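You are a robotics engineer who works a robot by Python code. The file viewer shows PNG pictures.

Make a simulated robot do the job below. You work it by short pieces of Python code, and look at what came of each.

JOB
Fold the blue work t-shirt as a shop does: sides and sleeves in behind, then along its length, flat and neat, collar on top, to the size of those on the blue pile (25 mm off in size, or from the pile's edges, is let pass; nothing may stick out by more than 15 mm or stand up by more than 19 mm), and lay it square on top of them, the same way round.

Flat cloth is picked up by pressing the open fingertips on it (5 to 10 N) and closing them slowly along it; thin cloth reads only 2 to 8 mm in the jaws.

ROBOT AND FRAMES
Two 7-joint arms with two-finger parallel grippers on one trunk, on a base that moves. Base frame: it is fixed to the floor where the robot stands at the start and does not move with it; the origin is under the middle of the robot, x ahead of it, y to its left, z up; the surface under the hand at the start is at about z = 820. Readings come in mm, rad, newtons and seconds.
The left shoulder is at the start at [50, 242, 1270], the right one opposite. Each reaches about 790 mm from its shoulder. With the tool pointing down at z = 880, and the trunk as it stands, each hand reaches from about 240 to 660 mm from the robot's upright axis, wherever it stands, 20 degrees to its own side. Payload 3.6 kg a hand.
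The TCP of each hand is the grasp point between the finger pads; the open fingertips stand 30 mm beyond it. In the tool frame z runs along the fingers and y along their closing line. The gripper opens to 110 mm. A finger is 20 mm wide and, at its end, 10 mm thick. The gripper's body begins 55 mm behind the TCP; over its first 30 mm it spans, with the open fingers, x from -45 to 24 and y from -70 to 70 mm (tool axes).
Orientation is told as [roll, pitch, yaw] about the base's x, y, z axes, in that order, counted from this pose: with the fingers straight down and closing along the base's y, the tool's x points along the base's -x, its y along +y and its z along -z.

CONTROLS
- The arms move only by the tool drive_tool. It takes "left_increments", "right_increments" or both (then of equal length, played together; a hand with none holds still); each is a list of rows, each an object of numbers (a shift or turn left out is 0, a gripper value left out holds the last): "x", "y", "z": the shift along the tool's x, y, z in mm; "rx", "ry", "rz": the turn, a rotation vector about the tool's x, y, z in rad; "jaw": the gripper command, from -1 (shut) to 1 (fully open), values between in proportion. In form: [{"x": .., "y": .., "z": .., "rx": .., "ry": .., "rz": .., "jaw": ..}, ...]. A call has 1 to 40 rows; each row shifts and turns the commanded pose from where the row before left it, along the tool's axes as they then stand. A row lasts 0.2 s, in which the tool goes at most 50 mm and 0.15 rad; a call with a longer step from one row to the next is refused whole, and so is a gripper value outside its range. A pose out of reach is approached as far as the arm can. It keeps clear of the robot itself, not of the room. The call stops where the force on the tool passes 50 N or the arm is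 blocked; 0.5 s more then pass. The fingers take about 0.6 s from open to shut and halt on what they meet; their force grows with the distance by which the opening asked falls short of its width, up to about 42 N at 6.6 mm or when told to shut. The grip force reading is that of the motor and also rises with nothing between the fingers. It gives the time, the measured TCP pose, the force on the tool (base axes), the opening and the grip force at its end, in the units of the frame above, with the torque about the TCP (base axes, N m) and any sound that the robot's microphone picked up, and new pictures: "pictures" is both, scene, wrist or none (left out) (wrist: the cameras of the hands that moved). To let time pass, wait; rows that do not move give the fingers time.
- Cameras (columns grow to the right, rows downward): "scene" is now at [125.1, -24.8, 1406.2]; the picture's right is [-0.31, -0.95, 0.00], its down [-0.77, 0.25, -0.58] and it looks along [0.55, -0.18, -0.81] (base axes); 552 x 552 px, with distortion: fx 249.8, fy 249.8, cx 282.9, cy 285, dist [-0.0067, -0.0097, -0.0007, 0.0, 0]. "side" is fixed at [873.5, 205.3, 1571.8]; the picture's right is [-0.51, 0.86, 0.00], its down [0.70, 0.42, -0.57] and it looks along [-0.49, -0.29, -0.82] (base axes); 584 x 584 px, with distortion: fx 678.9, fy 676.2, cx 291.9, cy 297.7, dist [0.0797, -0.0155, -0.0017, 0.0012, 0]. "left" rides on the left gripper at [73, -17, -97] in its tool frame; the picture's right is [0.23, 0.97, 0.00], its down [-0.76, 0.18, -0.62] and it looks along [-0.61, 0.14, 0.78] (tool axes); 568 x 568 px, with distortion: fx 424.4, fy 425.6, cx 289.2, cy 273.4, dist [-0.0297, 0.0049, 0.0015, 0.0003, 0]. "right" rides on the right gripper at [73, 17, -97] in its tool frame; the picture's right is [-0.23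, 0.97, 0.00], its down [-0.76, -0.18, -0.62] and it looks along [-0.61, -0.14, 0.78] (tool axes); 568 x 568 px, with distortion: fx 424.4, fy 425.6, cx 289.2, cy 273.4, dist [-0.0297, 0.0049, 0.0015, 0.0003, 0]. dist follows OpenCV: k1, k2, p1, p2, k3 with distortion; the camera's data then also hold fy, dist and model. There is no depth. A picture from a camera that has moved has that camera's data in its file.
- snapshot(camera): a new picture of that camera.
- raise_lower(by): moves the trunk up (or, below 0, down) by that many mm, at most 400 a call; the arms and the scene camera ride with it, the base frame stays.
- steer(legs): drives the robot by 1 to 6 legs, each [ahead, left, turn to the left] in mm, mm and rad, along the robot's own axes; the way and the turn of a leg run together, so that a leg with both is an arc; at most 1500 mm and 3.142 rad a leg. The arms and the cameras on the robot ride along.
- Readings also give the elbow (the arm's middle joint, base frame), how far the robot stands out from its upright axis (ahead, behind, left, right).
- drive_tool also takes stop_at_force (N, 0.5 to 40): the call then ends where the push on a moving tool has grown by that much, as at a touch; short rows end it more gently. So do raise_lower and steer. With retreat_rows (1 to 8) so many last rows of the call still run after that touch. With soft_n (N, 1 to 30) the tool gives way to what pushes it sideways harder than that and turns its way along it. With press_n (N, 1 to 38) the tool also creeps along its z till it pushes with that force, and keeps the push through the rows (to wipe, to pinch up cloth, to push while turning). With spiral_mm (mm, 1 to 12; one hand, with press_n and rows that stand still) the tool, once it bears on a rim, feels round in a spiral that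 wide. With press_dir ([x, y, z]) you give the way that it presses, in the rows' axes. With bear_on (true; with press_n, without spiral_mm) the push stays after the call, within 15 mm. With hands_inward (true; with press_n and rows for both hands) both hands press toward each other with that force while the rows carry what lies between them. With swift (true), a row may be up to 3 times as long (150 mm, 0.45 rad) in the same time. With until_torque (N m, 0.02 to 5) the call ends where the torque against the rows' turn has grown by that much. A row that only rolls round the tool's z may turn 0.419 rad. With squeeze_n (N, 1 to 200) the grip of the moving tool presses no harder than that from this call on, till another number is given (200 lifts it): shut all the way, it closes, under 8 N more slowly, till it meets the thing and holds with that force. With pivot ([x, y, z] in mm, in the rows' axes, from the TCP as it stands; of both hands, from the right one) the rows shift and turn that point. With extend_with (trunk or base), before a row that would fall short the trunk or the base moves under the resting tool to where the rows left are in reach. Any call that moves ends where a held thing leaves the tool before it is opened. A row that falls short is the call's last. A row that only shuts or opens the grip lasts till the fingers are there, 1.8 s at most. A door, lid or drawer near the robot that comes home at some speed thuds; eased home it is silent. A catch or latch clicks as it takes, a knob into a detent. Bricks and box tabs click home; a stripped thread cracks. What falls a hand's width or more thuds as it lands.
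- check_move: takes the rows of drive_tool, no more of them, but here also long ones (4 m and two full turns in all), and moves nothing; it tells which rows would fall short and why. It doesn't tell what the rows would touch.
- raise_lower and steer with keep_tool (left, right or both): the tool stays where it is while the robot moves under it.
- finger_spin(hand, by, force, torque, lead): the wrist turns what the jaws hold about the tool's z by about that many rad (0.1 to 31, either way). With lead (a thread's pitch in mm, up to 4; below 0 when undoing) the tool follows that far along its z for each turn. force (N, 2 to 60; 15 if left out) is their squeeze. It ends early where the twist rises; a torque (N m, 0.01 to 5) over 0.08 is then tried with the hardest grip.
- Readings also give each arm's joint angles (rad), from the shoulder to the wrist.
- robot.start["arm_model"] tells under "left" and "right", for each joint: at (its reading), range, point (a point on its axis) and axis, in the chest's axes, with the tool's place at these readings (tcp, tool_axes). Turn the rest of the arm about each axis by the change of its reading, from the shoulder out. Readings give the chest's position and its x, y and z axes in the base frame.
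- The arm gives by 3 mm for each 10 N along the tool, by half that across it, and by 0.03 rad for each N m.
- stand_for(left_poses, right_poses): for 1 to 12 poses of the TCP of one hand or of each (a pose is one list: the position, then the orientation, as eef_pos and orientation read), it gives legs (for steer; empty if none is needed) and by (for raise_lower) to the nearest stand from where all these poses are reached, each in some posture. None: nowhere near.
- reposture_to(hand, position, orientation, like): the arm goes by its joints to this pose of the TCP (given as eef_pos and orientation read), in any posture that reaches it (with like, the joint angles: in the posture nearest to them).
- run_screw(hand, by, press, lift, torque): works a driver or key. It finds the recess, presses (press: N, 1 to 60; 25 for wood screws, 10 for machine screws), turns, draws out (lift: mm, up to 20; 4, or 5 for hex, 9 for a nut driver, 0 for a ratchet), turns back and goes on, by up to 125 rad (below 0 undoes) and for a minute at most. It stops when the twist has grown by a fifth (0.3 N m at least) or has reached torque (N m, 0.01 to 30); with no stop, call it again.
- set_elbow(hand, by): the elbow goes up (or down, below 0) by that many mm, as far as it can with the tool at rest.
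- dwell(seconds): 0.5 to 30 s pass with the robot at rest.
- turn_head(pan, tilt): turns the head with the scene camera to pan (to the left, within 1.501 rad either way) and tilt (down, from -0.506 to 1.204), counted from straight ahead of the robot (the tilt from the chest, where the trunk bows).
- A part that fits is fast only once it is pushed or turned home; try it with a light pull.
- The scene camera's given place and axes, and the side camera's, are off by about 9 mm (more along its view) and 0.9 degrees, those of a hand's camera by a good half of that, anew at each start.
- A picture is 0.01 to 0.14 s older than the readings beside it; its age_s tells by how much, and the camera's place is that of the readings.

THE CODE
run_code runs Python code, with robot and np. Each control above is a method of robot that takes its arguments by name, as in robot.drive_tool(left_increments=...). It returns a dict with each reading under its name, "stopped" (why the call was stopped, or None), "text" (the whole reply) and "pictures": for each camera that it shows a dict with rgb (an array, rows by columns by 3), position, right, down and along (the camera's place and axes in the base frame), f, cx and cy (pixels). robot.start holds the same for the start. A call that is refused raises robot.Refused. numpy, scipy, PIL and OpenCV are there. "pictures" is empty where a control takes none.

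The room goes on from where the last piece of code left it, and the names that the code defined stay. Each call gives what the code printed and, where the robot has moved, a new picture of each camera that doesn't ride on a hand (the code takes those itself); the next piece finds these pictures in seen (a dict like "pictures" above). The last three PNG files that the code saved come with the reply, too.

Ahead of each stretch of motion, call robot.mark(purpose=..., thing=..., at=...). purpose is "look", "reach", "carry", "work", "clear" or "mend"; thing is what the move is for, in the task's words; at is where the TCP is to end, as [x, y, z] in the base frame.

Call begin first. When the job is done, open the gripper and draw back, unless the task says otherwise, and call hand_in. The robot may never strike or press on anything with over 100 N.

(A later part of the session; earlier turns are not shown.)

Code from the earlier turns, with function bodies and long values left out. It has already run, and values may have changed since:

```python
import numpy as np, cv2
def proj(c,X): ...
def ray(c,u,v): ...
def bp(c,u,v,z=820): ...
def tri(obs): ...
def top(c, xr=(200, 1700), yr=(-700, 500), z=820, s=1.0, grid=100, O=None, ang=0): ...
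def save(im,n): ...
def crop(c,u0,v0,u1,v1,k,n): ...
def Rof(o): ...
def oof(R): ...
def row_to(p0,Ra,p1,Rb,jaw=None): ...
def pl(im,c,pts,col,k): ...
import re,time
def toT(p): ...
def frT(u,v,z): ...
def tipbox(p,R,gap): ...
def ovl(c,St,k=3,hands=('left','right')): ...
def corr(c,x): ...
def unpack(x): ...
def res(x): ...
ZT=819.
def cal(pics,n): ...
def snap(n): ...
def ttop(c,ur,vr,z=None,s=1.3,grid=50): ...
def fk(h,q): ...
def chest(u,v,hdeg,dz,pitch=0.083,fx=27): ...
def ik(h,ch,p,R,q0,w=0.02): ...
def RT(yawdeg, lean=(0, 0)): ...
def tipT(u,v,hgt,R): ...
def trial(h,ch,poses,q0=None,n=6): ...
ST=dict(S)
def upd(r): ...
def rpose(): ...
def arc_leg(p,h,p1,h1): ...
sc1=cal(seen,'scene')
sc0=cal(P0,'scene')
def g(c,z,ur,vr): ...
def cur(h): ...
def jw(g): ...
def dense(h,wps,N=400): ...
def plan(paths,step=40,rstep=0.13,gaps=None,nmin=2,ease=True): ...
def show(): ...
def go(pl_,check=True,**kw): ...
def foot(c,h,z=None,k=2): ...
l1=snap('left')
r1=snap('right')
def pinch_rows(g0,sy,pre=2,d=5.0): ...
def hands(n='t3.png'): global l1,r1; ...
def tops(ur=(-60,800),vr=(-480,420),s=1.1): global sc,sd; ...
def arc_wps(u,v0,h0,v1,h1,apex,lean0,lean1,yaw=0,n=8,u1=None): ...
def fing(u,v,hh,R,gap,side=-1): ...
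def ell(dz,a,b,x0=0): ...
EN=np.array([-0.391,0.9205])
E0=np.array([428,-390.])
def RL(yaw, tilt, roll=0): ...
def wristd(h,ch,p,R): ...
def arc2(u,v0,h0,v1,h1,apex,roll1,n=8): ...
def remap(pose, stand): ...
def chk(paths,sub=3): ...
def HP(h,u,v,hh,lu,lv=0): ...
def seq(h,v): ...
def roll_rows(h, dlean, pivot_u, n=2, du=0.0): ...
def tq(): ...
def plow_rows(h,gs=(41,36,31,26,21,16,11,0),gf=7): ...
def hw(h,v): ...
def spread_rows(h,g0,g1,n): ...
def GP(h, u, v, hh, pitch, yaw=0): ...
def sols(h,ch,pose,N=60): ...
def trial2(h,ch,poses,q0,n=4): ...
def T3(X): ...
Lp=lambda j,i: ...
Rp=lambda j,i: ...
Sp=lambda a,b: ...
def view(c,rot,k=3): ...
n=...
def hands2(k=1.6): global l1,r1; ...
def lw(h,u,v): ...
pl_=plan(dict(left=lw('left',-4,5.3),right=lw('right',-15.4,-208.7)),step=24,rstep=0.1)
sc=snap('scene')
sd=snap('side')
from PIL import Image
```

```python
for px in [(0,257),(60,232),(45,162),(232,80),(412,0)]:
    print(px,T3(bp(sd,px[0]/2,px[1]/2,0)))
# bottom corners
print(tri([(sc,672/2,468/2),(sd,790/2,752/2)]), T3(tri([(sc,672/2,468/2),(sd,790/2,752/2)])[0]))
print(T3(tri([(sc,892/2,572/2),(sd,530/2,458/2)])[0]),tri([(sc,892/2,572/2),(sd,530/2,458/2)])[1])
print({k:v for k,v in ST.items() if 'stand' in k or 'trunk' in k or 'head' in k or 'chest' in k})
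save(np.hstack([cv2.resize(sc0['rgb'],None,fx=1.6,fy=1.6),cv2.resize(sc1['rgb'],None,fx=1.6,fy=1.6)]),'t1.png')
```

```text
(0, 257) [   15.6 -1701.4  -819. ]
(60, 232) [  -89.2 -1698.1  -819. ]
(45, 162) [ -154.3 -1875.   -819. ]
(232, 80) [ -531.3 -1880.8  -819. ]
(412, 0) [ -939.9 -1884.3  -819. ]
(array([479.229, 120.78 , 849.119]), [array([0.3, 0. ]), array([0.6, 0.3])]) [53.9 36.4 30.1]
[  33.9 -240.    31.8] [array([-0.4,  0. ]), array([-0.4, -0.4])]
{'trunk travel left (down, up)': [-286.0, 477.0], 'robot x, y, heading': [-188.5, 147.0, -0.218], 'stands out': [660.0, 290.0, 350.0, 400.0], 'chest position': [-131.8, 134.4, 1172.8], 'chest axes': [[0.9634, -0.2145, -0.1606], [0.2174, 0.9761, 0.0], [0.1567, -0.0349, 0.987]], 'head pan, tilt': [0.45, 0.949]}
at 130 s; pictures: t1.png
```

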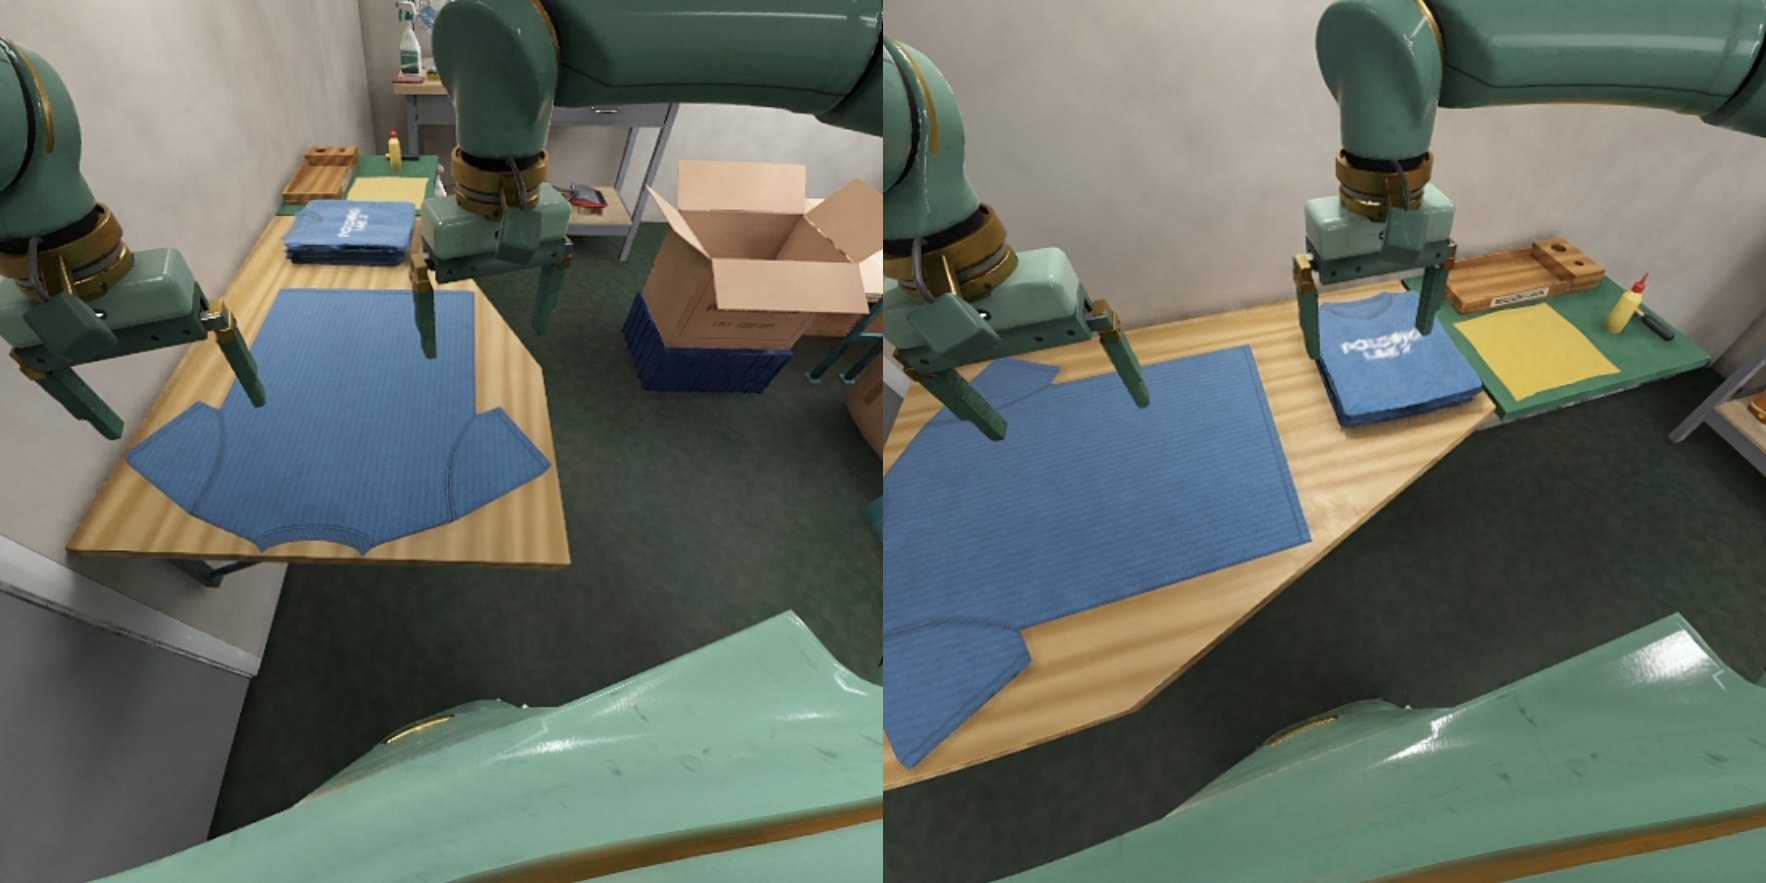

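```python
def chz(u,v,hd,dz): return chest(u,v,hd,dz,pitch=0.083-0.00078*dz,fx=30-0.28*dz)
for stand,dz in [((967,-360,90),-100),((967,-350,90),-40),((967,-320,90),-40)]:
    print(stand,dz,'clear',-(np.array(stand[:2])-E0)@EN)
    ch=chz(*stand,dz)
    for h,u in (('left',860),('right',1074)):
        poses=[GP(h,u,100,385,15,90),GP(h,u,-60,370,5,90),GP(h,u,50,270,0,90),GP(h,u,150,170,-5,90),GP(h,u,232,65,-12,90),GP(h,u,280,65,0,90)]
        trial(h,ch,poses,q0=ST[h+'_joint angles'])
```

```text
(967, -360, 90) -100 clear 183.134
left [860.  92.] 1233 q [ 2.17  0.49 -1.3   1.74  2.72 -2.42  0.67] err 0.0 0.0 elbow [604. -24.] 1298
left [860. -63.] 1219 q [ 2.64  0.62 -1.62  2.2   2.85 -1.81  0.54] err 13.4 0.084 elbow [ 567. -115.] 1380
left [860.  50.] 1119 q [ 2.29  0.55 -1.76  1.95  2.63 -1.83  0.34] err 5.9 0.0 elbow [586. -43.] 1313
left [860. 153.] 1019 q [ 1.98  0.43 -1.8   1.53  2.45 -1.81  0.06] err 0.0 0.0 elbow [622.   6.] 1234
left [860. 238.] 913 q [ 1.68  0.11 -1.78  0.74  2.43 -1.9  -0.35] err 0.0 0.0 elbow [718.  30.] 1147
left [860. 280.] 914 q [ 1.69  0.1  -1.79  0.72  2.22 -1.67 -0.46] err 0.0 0.0 elbow [721.  30.] 1150
right [1074.   92.] 1233 q [ 2.29  0.51 -1.45  1.74  2.67 -2.23  0.51] err 0.0 0.0 elbow [1335.  -41.] 1323
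right [1074.  -63.] 1219 q [ 2.63  0.62 -1.62  2.2   2.85 -1.81  0.54] err 13.4 0.084 elbow [1367. -115.] 1380
right [1074.   50.] 1119 q [ 2.29  0.55 -1.76  1.95  2.63 -1.83  0.34] err 5.9 0.0 elbow [1348.  -42.] 1313
right [1074.  153.] 1019 q [ 1.98  0.43 -1.8   1.53  2.45 -1.81  0.06] err 0.0 0.0 elbow [1312.    6.] 1234
right [1074.  238.] 913 q [ 1.68  0.11 -1.78  0.74  2.43 -1.9  -0.35] err 0.0 0.0 elbow [1215.   30.] 1147
right [1074.  280.] 914 q [ 1.69  0.1  -1.79  0.72  2.22 -1.67 -0.46] err 0.0 0.0 elbow [1212.   30.] 1150
(967, -350, 90) -40 clear 173.929
left [860.  92.] 1233 q [ 1.95  0.51 -1.26  1.87  2.55 -2.37  0.69] err 0.0 0.0 elbow [597. -16.] 1312
left [860. -63.] 1219 q [ 2.1   0.57 -1.28  2.27  2.84 -2.15  0.96] err 0.0 0.0 elbow [579. -40.] 1350
left [860.  50.] 1119 q [ 1.71  0.56 -1.33  2.    2.5  -2.25  0.7 ] err 0.0 0.0 elbow [585. -10.] 1242
left [860. 153.] 1019 q [ 1.42  0.4  -1.25  1.5   2.21 -2.27  0.31] err 0.0 0.0 elbow [629.   1.] 1161
left [860. 238.] 913 q [ 1.37 -0.02 -1.18  0.47  1.85 -2.03 -0.44] err 0.1 0.0 elbow [758.  10.] 1144
left [860. 280.] 914 q [ 1.4  -0.03 -1.23  0.44  1.67 -1.75 -0.59] err 0.0 0.0 elbow [762.  11.] 1150
right [1074.   92.] 1233 q [ 2.1   0.54 -1.45  1.87  2.49 -2.14  0.51] err 0.0 0.0 elbow [1344.  -32.] 1346
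right [1074.  -63.] 1219 q [ 2.26  0.6  -1.44  2.27  2.79 -1.97  0.78] err 0.0 0.0 elbow [1362.  -62.] 1381
right [1074.   50.] 1119 q [ 1.88  0.58 -1.53  2.    2.44 -2.01  0.53] err 0.0 0.0 elbow [1354.  -18.] 1284
right [1074.  153.] 1019 q [ 1.6   0.43 -1.51  1.5   2.23 -2.    0.16] err 0.0 0.0 elbow [1313.    5.] 1206
right [1074.  238.] 913 q [ 1.43 -0.01 -1.46  0.46  2.08 -1.93 -0.48] err 0.0 0.0 elbow [1178.   13.] 1155
right [1074.  280.] 914 q [ 1.45 -0.02 -1.5   0.43  1.91 -1.67 -0.61] err 0.0 0.0 elbow [1174.   14.] 1160
(967, -320, 90) -40 clear 146.314
left [860.  92.] 1233 q [ 1.99  0.54 -1.28  1.97  2.6  -2.34  0.75] err 0.0 0.0 elbow [589.   7.] 1322
left [860. -63.] 1219 q [ 2.21  0.58 -1.32  2.34  2.85 -2.02  0.94] err 0.0 0.0 elbow [578. -24.] 1374
left [860.  50.] 1119 q [ 1.8   0.59 -1.43  2.11  2.48 -2.1   0.69] err 0.0 0.0 elbow [576.  13.] 1266
left [860. 153.] 1019 q [ 1.51  0.47 -1.4   1.65  2.23 -2.11  0.32] err 0.0 0.0 elbow [609.  28.] 1183
left [860. 238.] 913 q [ 1.35  0.17 -1.33  0.87  2.01 -2.03 -0.21] err 0.0 0.0 elbow [702.  37.] 1132
left [860. 280.] 914 q [ 1.35  0.16 -1.32  0.86  1.77 -1.81 -0.33] err 0.0 0.0 elbow [703.  38.] 1135
right [1074.   92.] 1233 q [ 2.14  0.57 -1.45  1.97  2.53 -2.11  0.58] err 0.0 0.0 elbow [1352.  -10.] 1354
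right [1074.  -63.] 1219 q [ 2.3   0.6  -1.41  2.34  2.83 -1.92  0.84] err 0.0 0.0 elbow [1360.  -39.] 1392
right [1074.   50.] 1119 q [ 1.91  0.6  -1.54  2.11  2.45 -1.97  0.6 ] err 0.0 0.0 elbow [1360.    8.] 1291
right [1074.  153.] 1019 q [ 1.61  0.48 -1.54  1.65  2.23 -1.96  0.24] err 0.0 0.0 elbow [1328.   30.] 1209
right [1074.  238.] 913 q [ 1.41  0.18 -1.49  0.87  2.1  -1.93 -0.26] err 0.0 0.0 elbow [1235.   42.] 1148
right [1074.  280.] 914 q [ 1.42  0.17 -1.48  0.86  1.87 -1.72 -0.35] err 0.0 0.0 elbow [1233.   43.] 1150
at 130 s; pictures: none, as the robot has not moved
```

```python
def tclear(p):
    P=[np.array(x,float) for x in [(0,395),(0,-390),(428,-390),(1130,-92),(1125,-130),(1700,-130)]]
    best=1e9
    for a,b in zip(P[:-1],P[1:]):
        t=np.clip((p-a)@(b-a)/((b-a)@(b-a)),0,1); best=min(best,np.linalg.norm(p-a-t*(b-a)))
    return best
def arc_pts(p,h,leg,n=40):
    out=[];p=np.array(p,float)
    for i in range(n):
        hm=h+leg[2]/n/2
        p=p+np.array([leg[0]*np.cos(hm)-leg[1]*np.sin(hm),leg[0]*np.sin(hm)+leg[1]*np.cos(hm)])/n; h+=leg[2]/n; out.append((p,h))
    return out
p,h=rpose()
for mid in [((180,-630),55),((200,-640),55),((200,-650),52)]:
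    l1_=arc_leg(p,h,mid[0],np.radians(mid[1])); l2_=arc_leg(np.array(mid[0],float),np.radians(mid[1]),(967,-345),np.radians(90))
    a=arc_pts(p,h,l1_); b=arc_pts(*a[-1],l2_)
    print(mid,np.round(l1_,2),np.round(l2_,2),min(tclear(x[0]) for x in a).round(),[round(tclear(x[0])) for x in b[::5]],b[-1], min(x[0][1] for x in a+b))
robot.mark(purpose='carry',thing='folded blue work t-shirt',at=[float(x) for x in frT(860,-45,ZT+415)])
r=upd(robot.raise_lower(by=60)); show(); print(ST['chest position'],ST['chest axes'],ST['robot x, y, heading'])
st=(967,-345,90)
car={h:[remap(GP(h,u,-45,385,10,90),st)] for h,u in (('left',859.3),('right',1074.7))}
print(chk(car))
```

```text
((180, -630), 55) [ 424.36 -815.18    0.83] [ 516.46 -675.33    0.61] 190.0 [239, 229, 211, 204, 212, 212, 204, 188] (array([ 967.021, -345.006]), np.float64(1.5707963267948943)) -630.0083325777563
((200, -640), 55) [ 436.63 -834.65    0.83] [ 520.04 -652.9     0.61] 194.0 [249, 237, 217, 213, 219, 217, 207, 189] (array([ 967.022, -345.006]), np.float64(1.5707963267948943)) -640.0085122450979
((200, -650), 52) [ 451.63 -828.93    0.78] [ 548.08 -637.54    0.66] 195.0 [259, 248, 228, 224, 229, 225, 213, 192] (array([ 967.021, -345.004]), np.float64(1.5707963267948988)) -650.0076306019675
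left tip [38.7  3.4] h 392.2 F [-0.1, -0.2, -0.7] gap 6.7 grip 7.3 q [ 1.82  0.17 -1.09  1.    1.98 -2.22 -0.22] elb [-254.  148.] 1286.0
right tip [  27.  -211.3] h 392.6 F [-0.2, -0.7, -1.7] gap 7.0 grip 15.5 q [ 2.03  0.35 -1.5   1.28  2.21 -2.07  0.22] elb [-201. -442.] 1335.0
stopped None t 131.7
[-148.2, 137.9, 1231.8] [[0.97, -0.2159, -0.1115], [0.2173, 0.9761, 0.0], [0.1089, -0.0242, 0.9938]] [-188.5, 147.0, -0.218]
every row is in reach
at 132 s; pictures: scene, side
```

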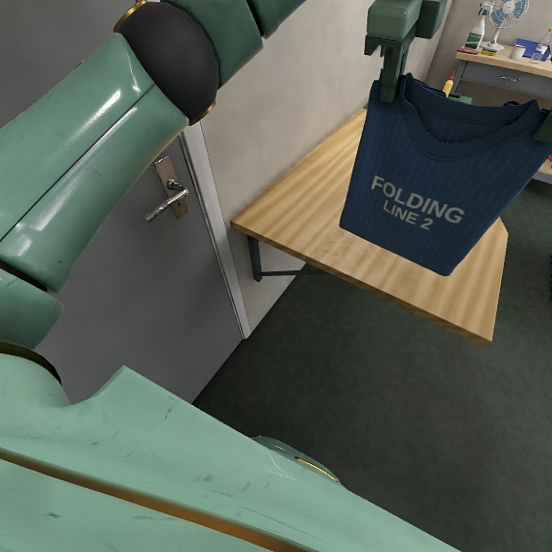

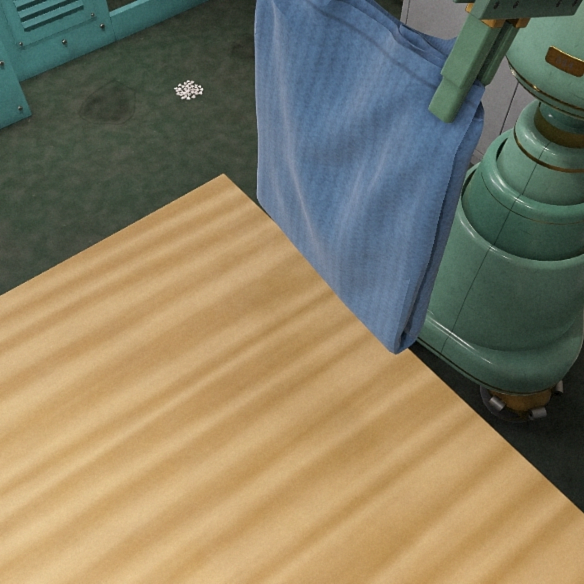

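```python
robot.mark(purpose='carry',thing='folded blue work t-shirt',at=[float(x) for x in frT(860,-45,ZT+415)])
r=go(plan(car,step=28))
r=upd(robot.turn_head(pan=0.0,tilt=1.05)); show()
sc=snap('scene'); save(cv2.resize(sc['rgb'],None,fx=2,fy=2),'t1.png')
```

```text
left tip [-300.4  -22. ] h 386.2 F [0.3, -0.1, -0.8] gap 6.7 grip 7.6 q [ 2.25  0.59 -1.37  2.27  2.78 -2.06  0.86] elb [-347.  259.] 1383.0
right tip [-273.  -233.5] h 387.4 F [-0.3, -0.2, -1.0] gap 7.0 grip 15.2 q [ 2.36  0.6  -1.48  2.26  2.76 -1.93  0.74] elb [-265. -523.] 1405.0
stopped None t 135.4
["left joints allow a turn about the tool's z of: [4.014, -2.793]", "right joints allow a turn about the tool's z of: [2.793, -4.014]"]
left tip [-300.2  -22.1] h 386.4 F [0.3, -0.1, -0.8] gap 6.7 grip 7.7 q [ 2.25  0.59 -1.37  2.26  2.78 -2.06  0.86] elb [-347.  259.] 1383.0
right tip [-272.9 -233.6] h 387.4 F [-0.2, -0.3, -0.9] gap 7.0 grip 15.8 q [ 2.36  0.61 -1.49  2.26  2.76 -1.94  0.74] elb [-265. -523.] 1405.0
stopped None t 136.8
at 137 s; pictures: scene, side, t1.png
```

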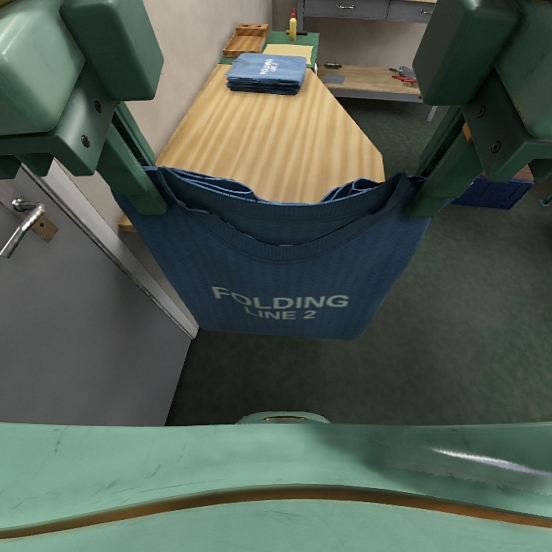

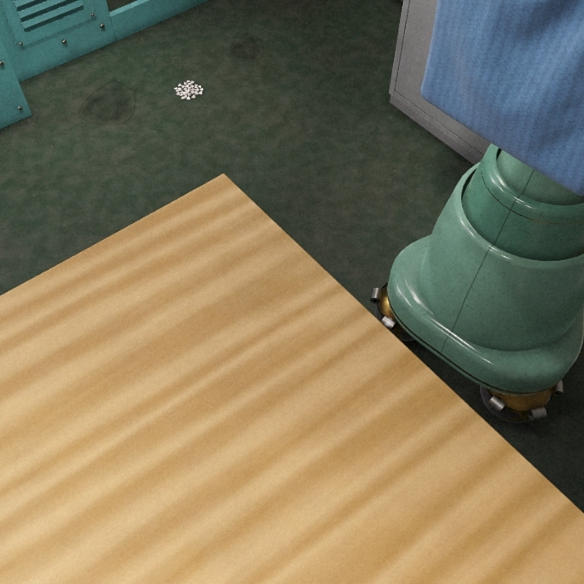

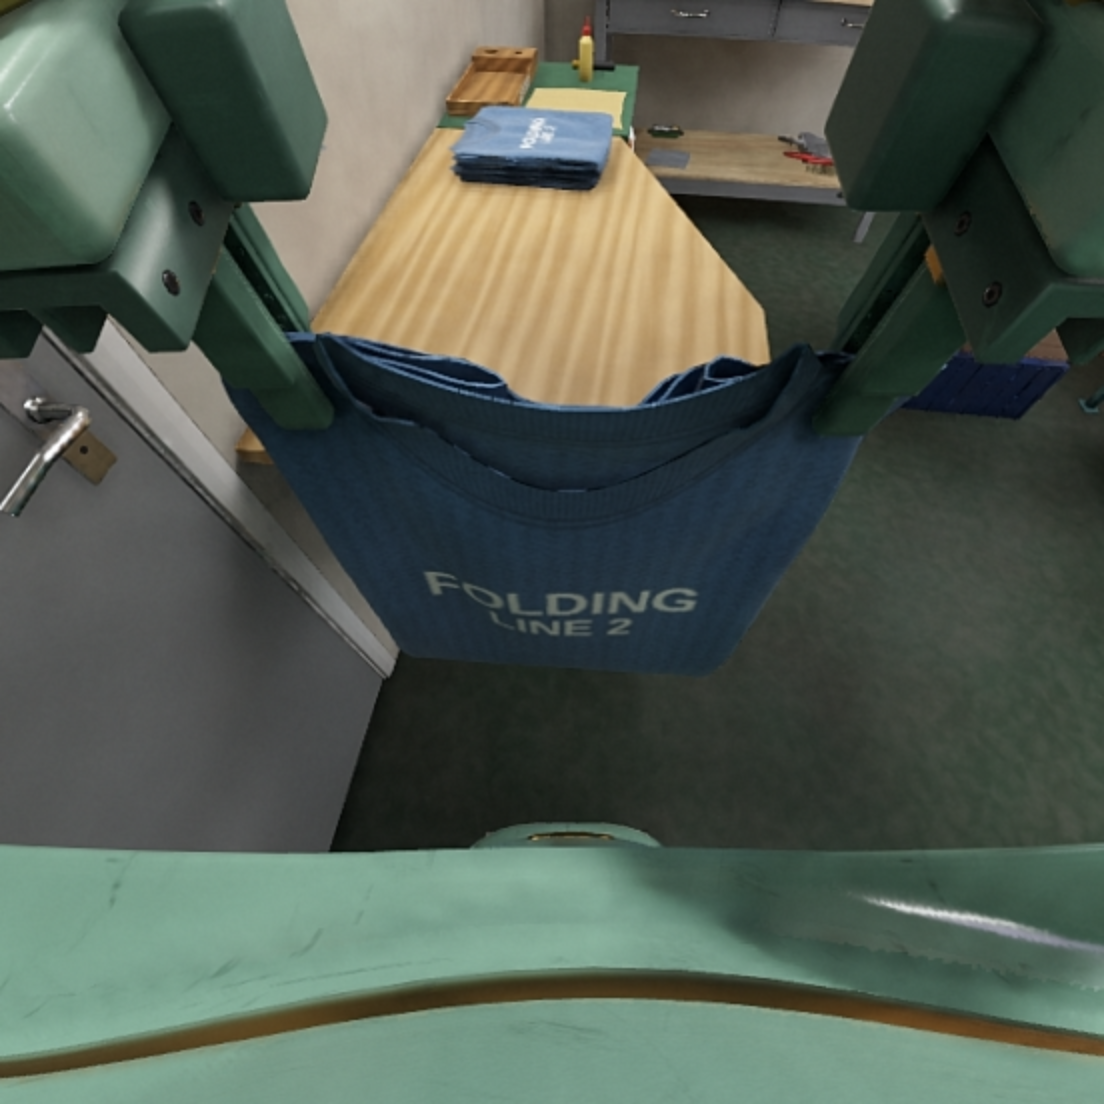

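```python
for px in [(460,181),(594,190)]: print(T3(bp(sc,px[0]/2,px[1]/2,ZT)))
for px in [(453,154),(601,164),(612,113),(482,107)]: print(T3(bp(sc,px[0]/2,px[1]/2,867)))
sc2=sc
p,h=rpose(); mid=((200,-645),54)
l1_=arc_leg(p,h,mid[0],np.radians(mid[1])); l2_=arc_leg(np.array(mid[0],float),np.radians(mid[1]),(967,-350),np.radians(90.5))
robot.mark(purpose='carry',thing='folded blue work t-shirt',at=[float(x) for x in frT(860,-50,ZT+415)])
r=upd(robot.steer(legs=[l1_,l2_])); show(); print(rpose()[0],np.degrees(rpose()[1])); print([l for l in r['text'].split('\n') if not re.match(r'(time|left_|right_|trunk|robot x|stands|chest|head)',l)])
sc=snap('scene'); save(cv2.resize(sc['rgb'],None,fx=2,fy=2),'t1.png'); hands()
```

```text
[820.2 247.4   0. ]
[815.6 -54.3   0. ]
[826.6 255.9  48. ]
[818.4 -66.5  48. ]
[1092.9  -68.9   48. ]
[1090.  248.   48.]
left tip [854.7 -49.5] h 386.4 F [0.0, 0.0, -0.8] gap 6.7 grip 7.7 q [ 2.25  0.59 -1.37  2.27  2.78 -2.06  0.86] elb [569. -63.] 1383.1
right tip [1068.5  -46.7] h 388.2 F [0.0, -0.3, -1.1] gap 6.7 grip 14.9 q [ 2.36  0.6  -1.49  2.26  2.76 -1.94  0.74] elb [1357.  -72.] 1405.0
stopped None t 148.6
[ 965.331 -344.577] 90.43110458060434
['cut short: leg 1']
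at 150 s; pictures: scene, side, t1.png, t3.png
```

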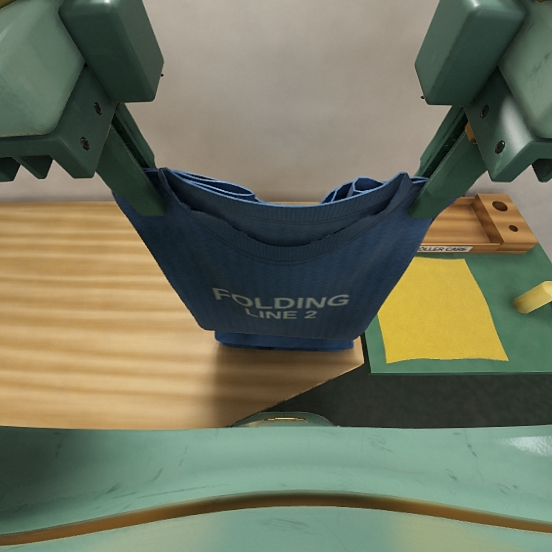

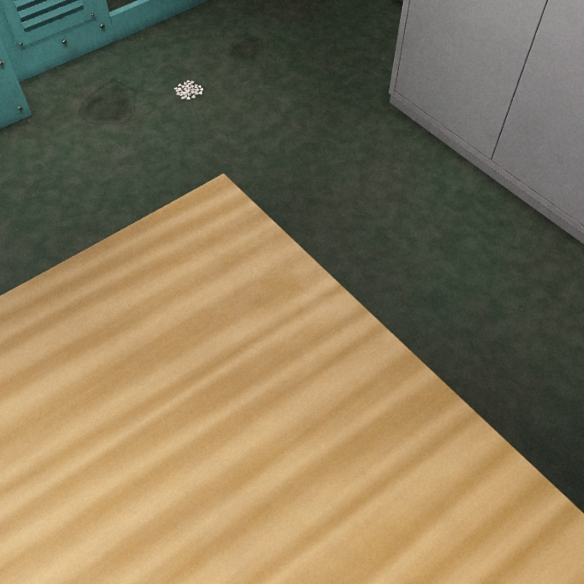

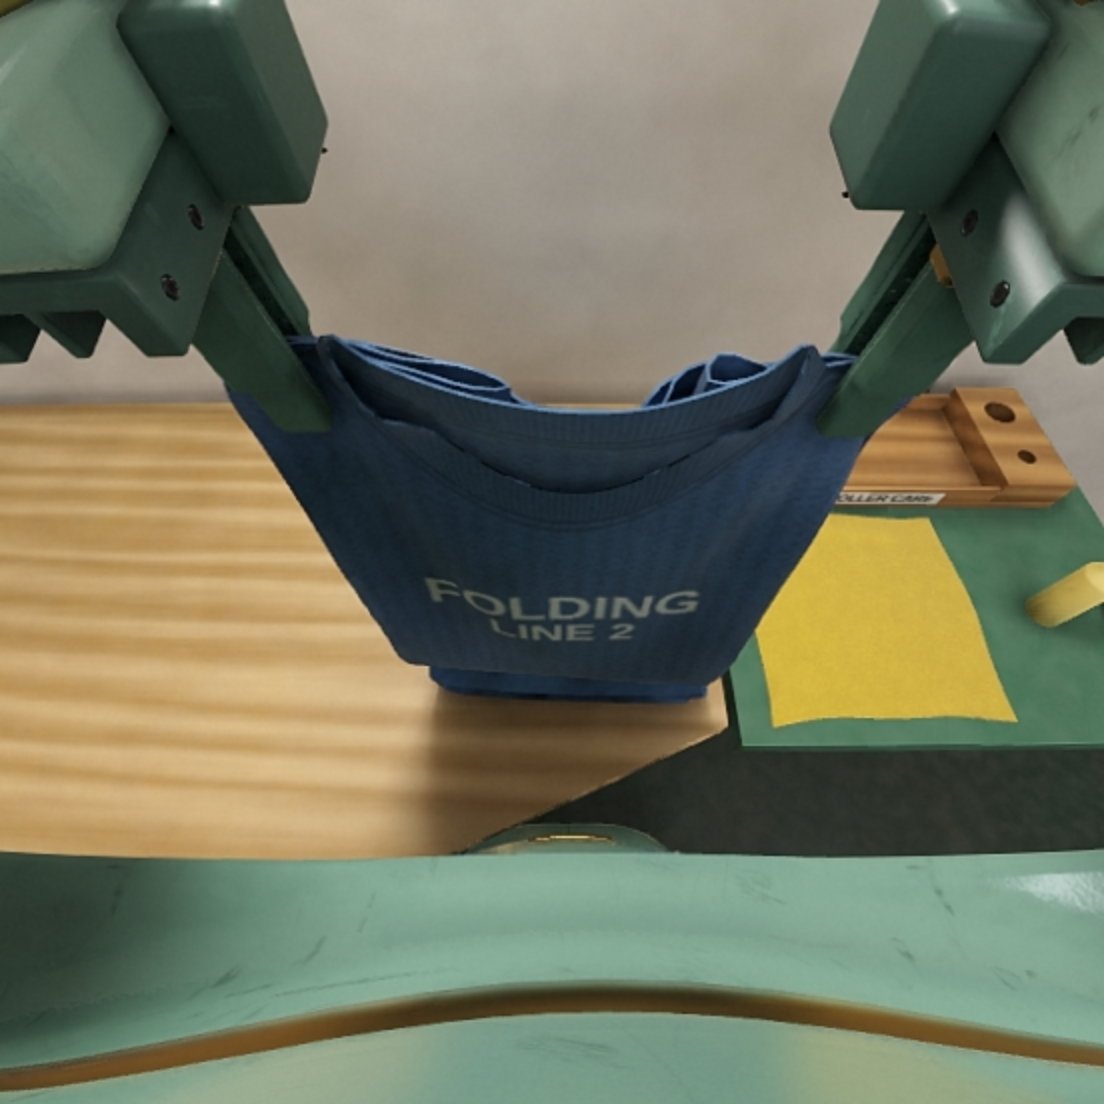

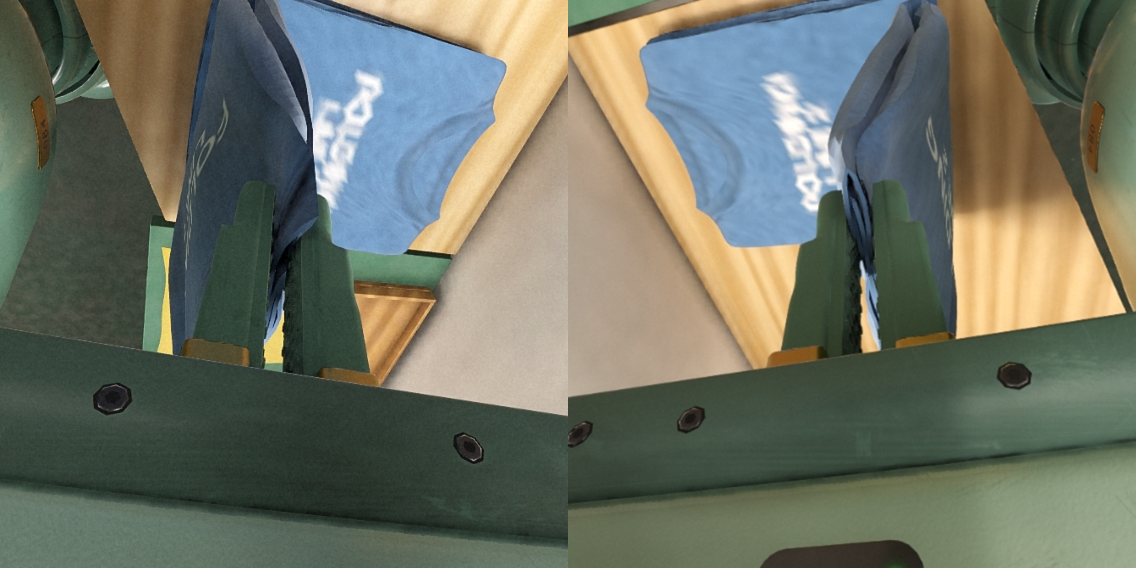

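```python
print(r['text'][-600:])
ur=(760,1180);vr=(-140,340)
save(np.hstack([ttop(c,ur,vr,z=867,s=1.5,grid=50) for c in (l1,r1,sc)]),'t1.png')
hands2(1.7)
pl_,pr_,ps_=l1,r1,sc
```

```text
os: [1403.3, -307.5, 1236.8]
right_orientation: [-0.169, 0.0, 2.8]
right_force: [0.0, -0.3, -1.1]
right_torque: [0.07, 0.02, -0.04]
right_finger_gap: 6.7
right_grip_force: 14.9
right_joint angles: [2.363, 0.604, -1.487, 2.255, 2.763, -1.936, 0.737]
right_elbow: [1668.0, -424.9, 1405.0]
trunk travel left (down, up): [-346.0, 417.0]
robot x, y, heading: [1206.6, -547.7, 1.231]
stands out: [360.0, 290.0, 460.0, 460.0]
chest position: [1218.8, -512.0, 1232.7]
chest axes: [[0.3283, 0.9382, -0.1096], [-0.9439, 0.3303, -0.0003], [0.0359, 0.1035, 0.994]]
head pan, tilt: [0.002, 1.051]
cut short: leg 1
at 150 s; pictures: t3.png
```

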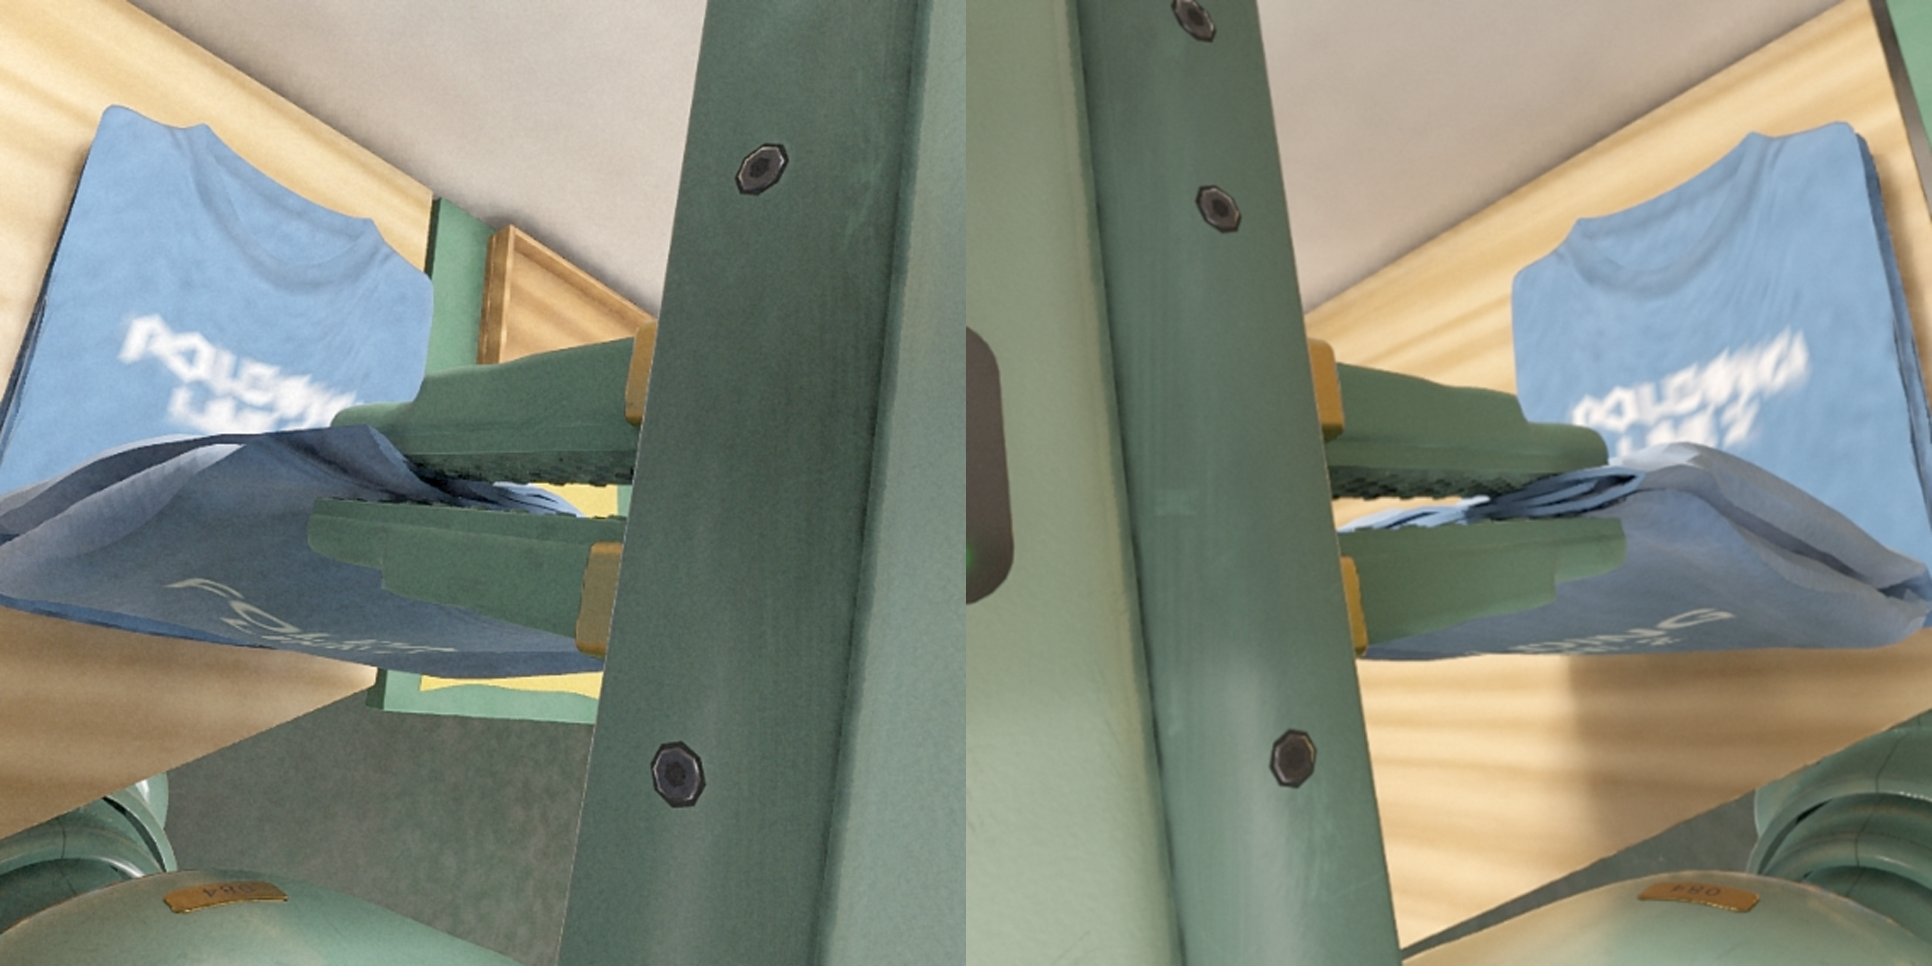

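View t1.png

```text
The path t1.png is not an absolute path, it should start with `/`. Maybe you meant /t1.png?
```

```python
def uL(x,y,k=1.7): # pixel in the turned left half of hands2 -> raw pixel
    n=568*k; return ((n-1-y+.5)/k-.5,(x+.5)/k-.5)
def uR(x,y,k=1.7):
    n=int(round(568*k)); x=x-n; return ((y+.5)/k-.5,(n-1-x+.5)/k-.5)
for nm,a,b in [('collar L',(205,124),(1577,218)),('collar R',(371,218),(1754,132)),('sh L',(111,105),(1517,274)),('sh R',(431,280),(1847,123))]:
    X,e=tri([(l1,*uL(*a)),(r1,*uR(*b))]); print(nm,T3(X),e)
im=np.hstack([ttop(c,(760,1180),(-140,340),z=867,s=1.5,grid=50) for c in (l1,r1,sc)]); save(im,'t2.png')
```

```text
collar L [893.  301.8  30.9] [array([2. , 0.8]), array([ 1.7, -0.8])]
collar R [1043.7  300.8   27.6] [array([1.2, 0.6]), array([ 1.5, -0.6])]
sh L [830.3 273.   36.6] [array([2.2, 0.8]), array([ 1.6, -0.7])]
sh R [1103.6  260.7   42.5] [array([1.3, 0.6]), array([ 1.9, -0.6])]
at 150 s; pictures: none, as the robot has not moved
```

```python
import os; print(os.getcwd())
im=np.hstack([ttop(c,(760,1180),(-140,340),z=859,s=1.5,grid=50) for c in (l1,r1,sc)]); save(im,'t4.png'); print(im.shape)
```

```text
/workdir/runs/start0
(630, 2160, 3)
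at 150 s; pictures: none, as the robot has not moved
```

View /workdir/runs/start0/t4.png

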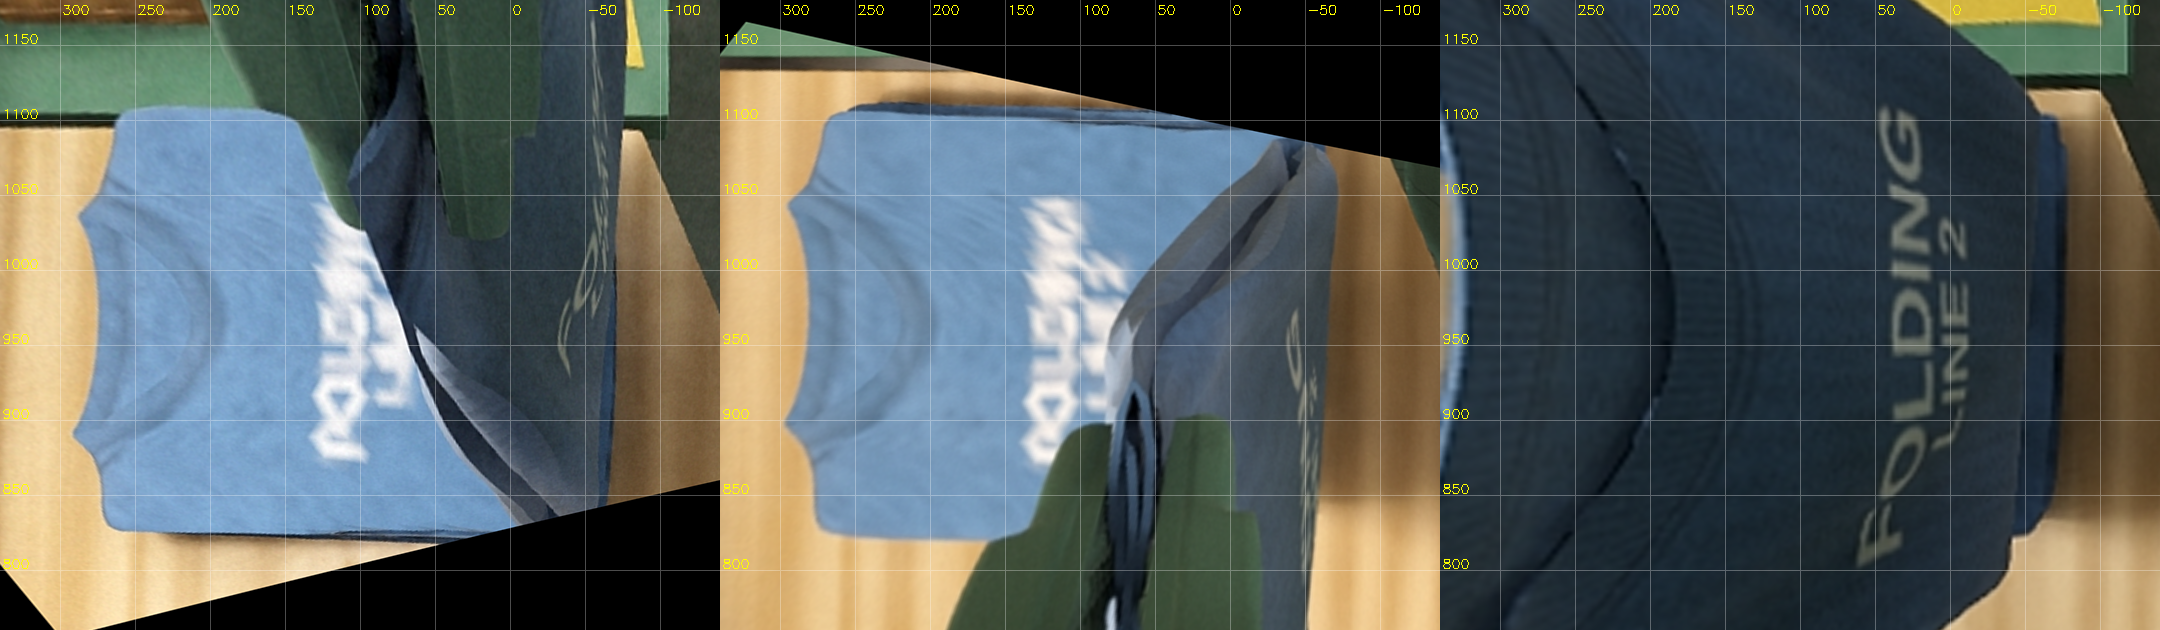

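```python
for hh in (80,85,90):
    print(hh,[T3(bp(sc,x/2,y/2,ZT+hh)) for x,y in [(397,652),(410,664),(560,672),(708,683),(726,674)]])
print('pile near',[T3(bp(sc,x/2,y/2,ZT+40)) for x,y in [(431,680),(450,688),(560,693),(690,697),(706,690)]])
crop(sc,180,300,400,370,7,'t5.png')
```

```text
80 [array([801.7, -41.9,  80. ]), array([816. , -53.7,  80. ]), array([957.8, -60.4,  80. ]), array([1095.3,  -70.1,   80. ]), array([1113.3,  -61.4,   80. ])]
85 [array([803.4, -43.7,  85. ]), array([817.6, -55.4,  85. ]), array([957.9, -62. ,  85. ]), array([1093.8,  -71.6,   85. ]), array([1111.7,  -63. ,   85. ])]
90 [array([805.2, -45.6,  90. ]), array([819.3, -57.1,  90. ]), array([958. , -63.7,  90. ]), array([1092.4,  -73.1,   90. ]), array([1110. ,  -64.6,   90. ])]
pile near [array([827. , -56.7,  40. ]), array([847.2, -64.7,  40. ]), array([957.6, -68.9,  40. ]), array([1087.1,  -72.2,   40. ]), array([1103.9,  -65. ,   40. ])]
at 150 s; pictures: t5.png
```

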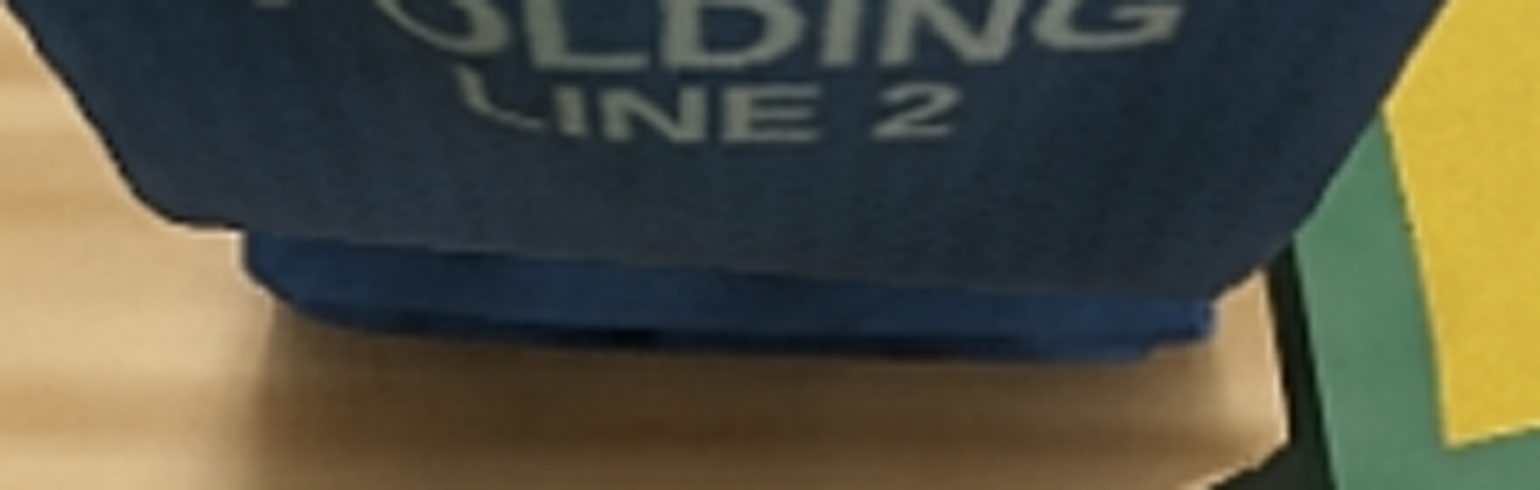

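View /workdir/runs/start0/t5.png

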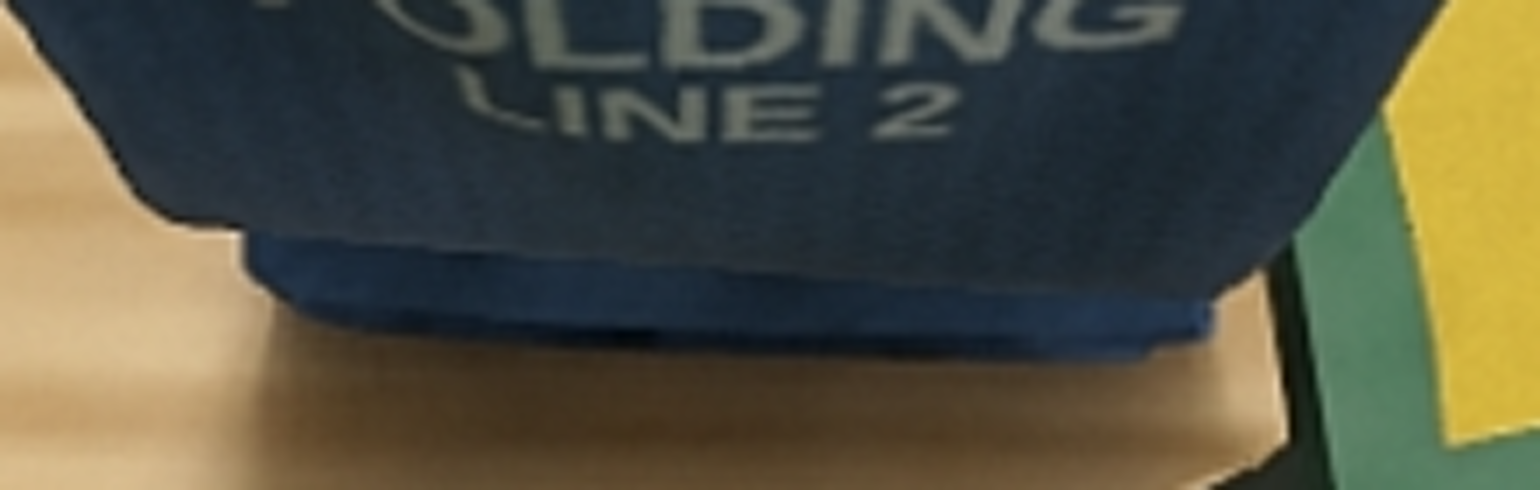

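```python
def two(uc,v,hh,pitch,yaw=88.7,w=216):
    a=np.radians(yaw-90); d=np.array([np.cos(a),np.sin(a)])*w/2
    return dict(left=GP('left',uc-d[0],v-d[1],hh,pitch,yaw),right=GP('right',uc+d[0],v+d[1],hh,pitch,yaw))
def path(*ps): return {h:[p[h] for p in ps] for h in('left','right')}
P=path(two(964,-52,358,8,90,215),two(964.5,-38,334,6,89.7,215),two(965,15,286,2,89.3),two(965,85,220,-3,89),two(965.5,150,156,-6,88.8))
print(chk(path(two(964,-52,358,8,90,215),two(965.5,150,156,-6,88.8),two(966,243,62,-8),two(966,290,62,0))))
robot.mark(purpose='carry',thing='folded blue work t-shirt onto the blue pile',at=[float(x) for x in two(966,243,62,-8)['left'][0]])
r=go(plan(P,step=22))
sc=snap('scene'); hands2(1.7)
save(np.hstack([cv2.resize(sc['rgb'][130:400,140:430],None,fx=3,fy=3,interpolation=cv2.INTER_CUBIC)]),'t1.png')
```

```text
left hand would fall short: row 4 (row 4: the arm is stretched; short by 21.0 mm and 0.07 rad; the last pose is in reach with the trunk moved by -150.0 mm; with extend_with the robot looks for a place from which the rows are in reach)
left tip [857.4 152.7] h 156.2 F [-0.1, -0.3, -0.1] gap 6.7 grip 7.4 q [ 1.52  0.4  -1.44  1.47  2.2  -2.06  0.15] elb [624.   4.] 1184.0
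right tip [1073.2  148.1] h 155.5 F [-0.2, 0.2, 0.2] gap 6.7 grip 14.4 q [ 1.64  0.45 -1.62  1.52  2.22 -1.88  0.13] elb [1314.   10.] 1215.9
stopped None t 153.3
["left joints allow a turn about the tool's z of: [3.491, -3.491]", "right joints allow a turn about the tool's z of: [3.491, -3.665]"]
at 154 s; pictures: scene, side, t3.png, t1.png
```

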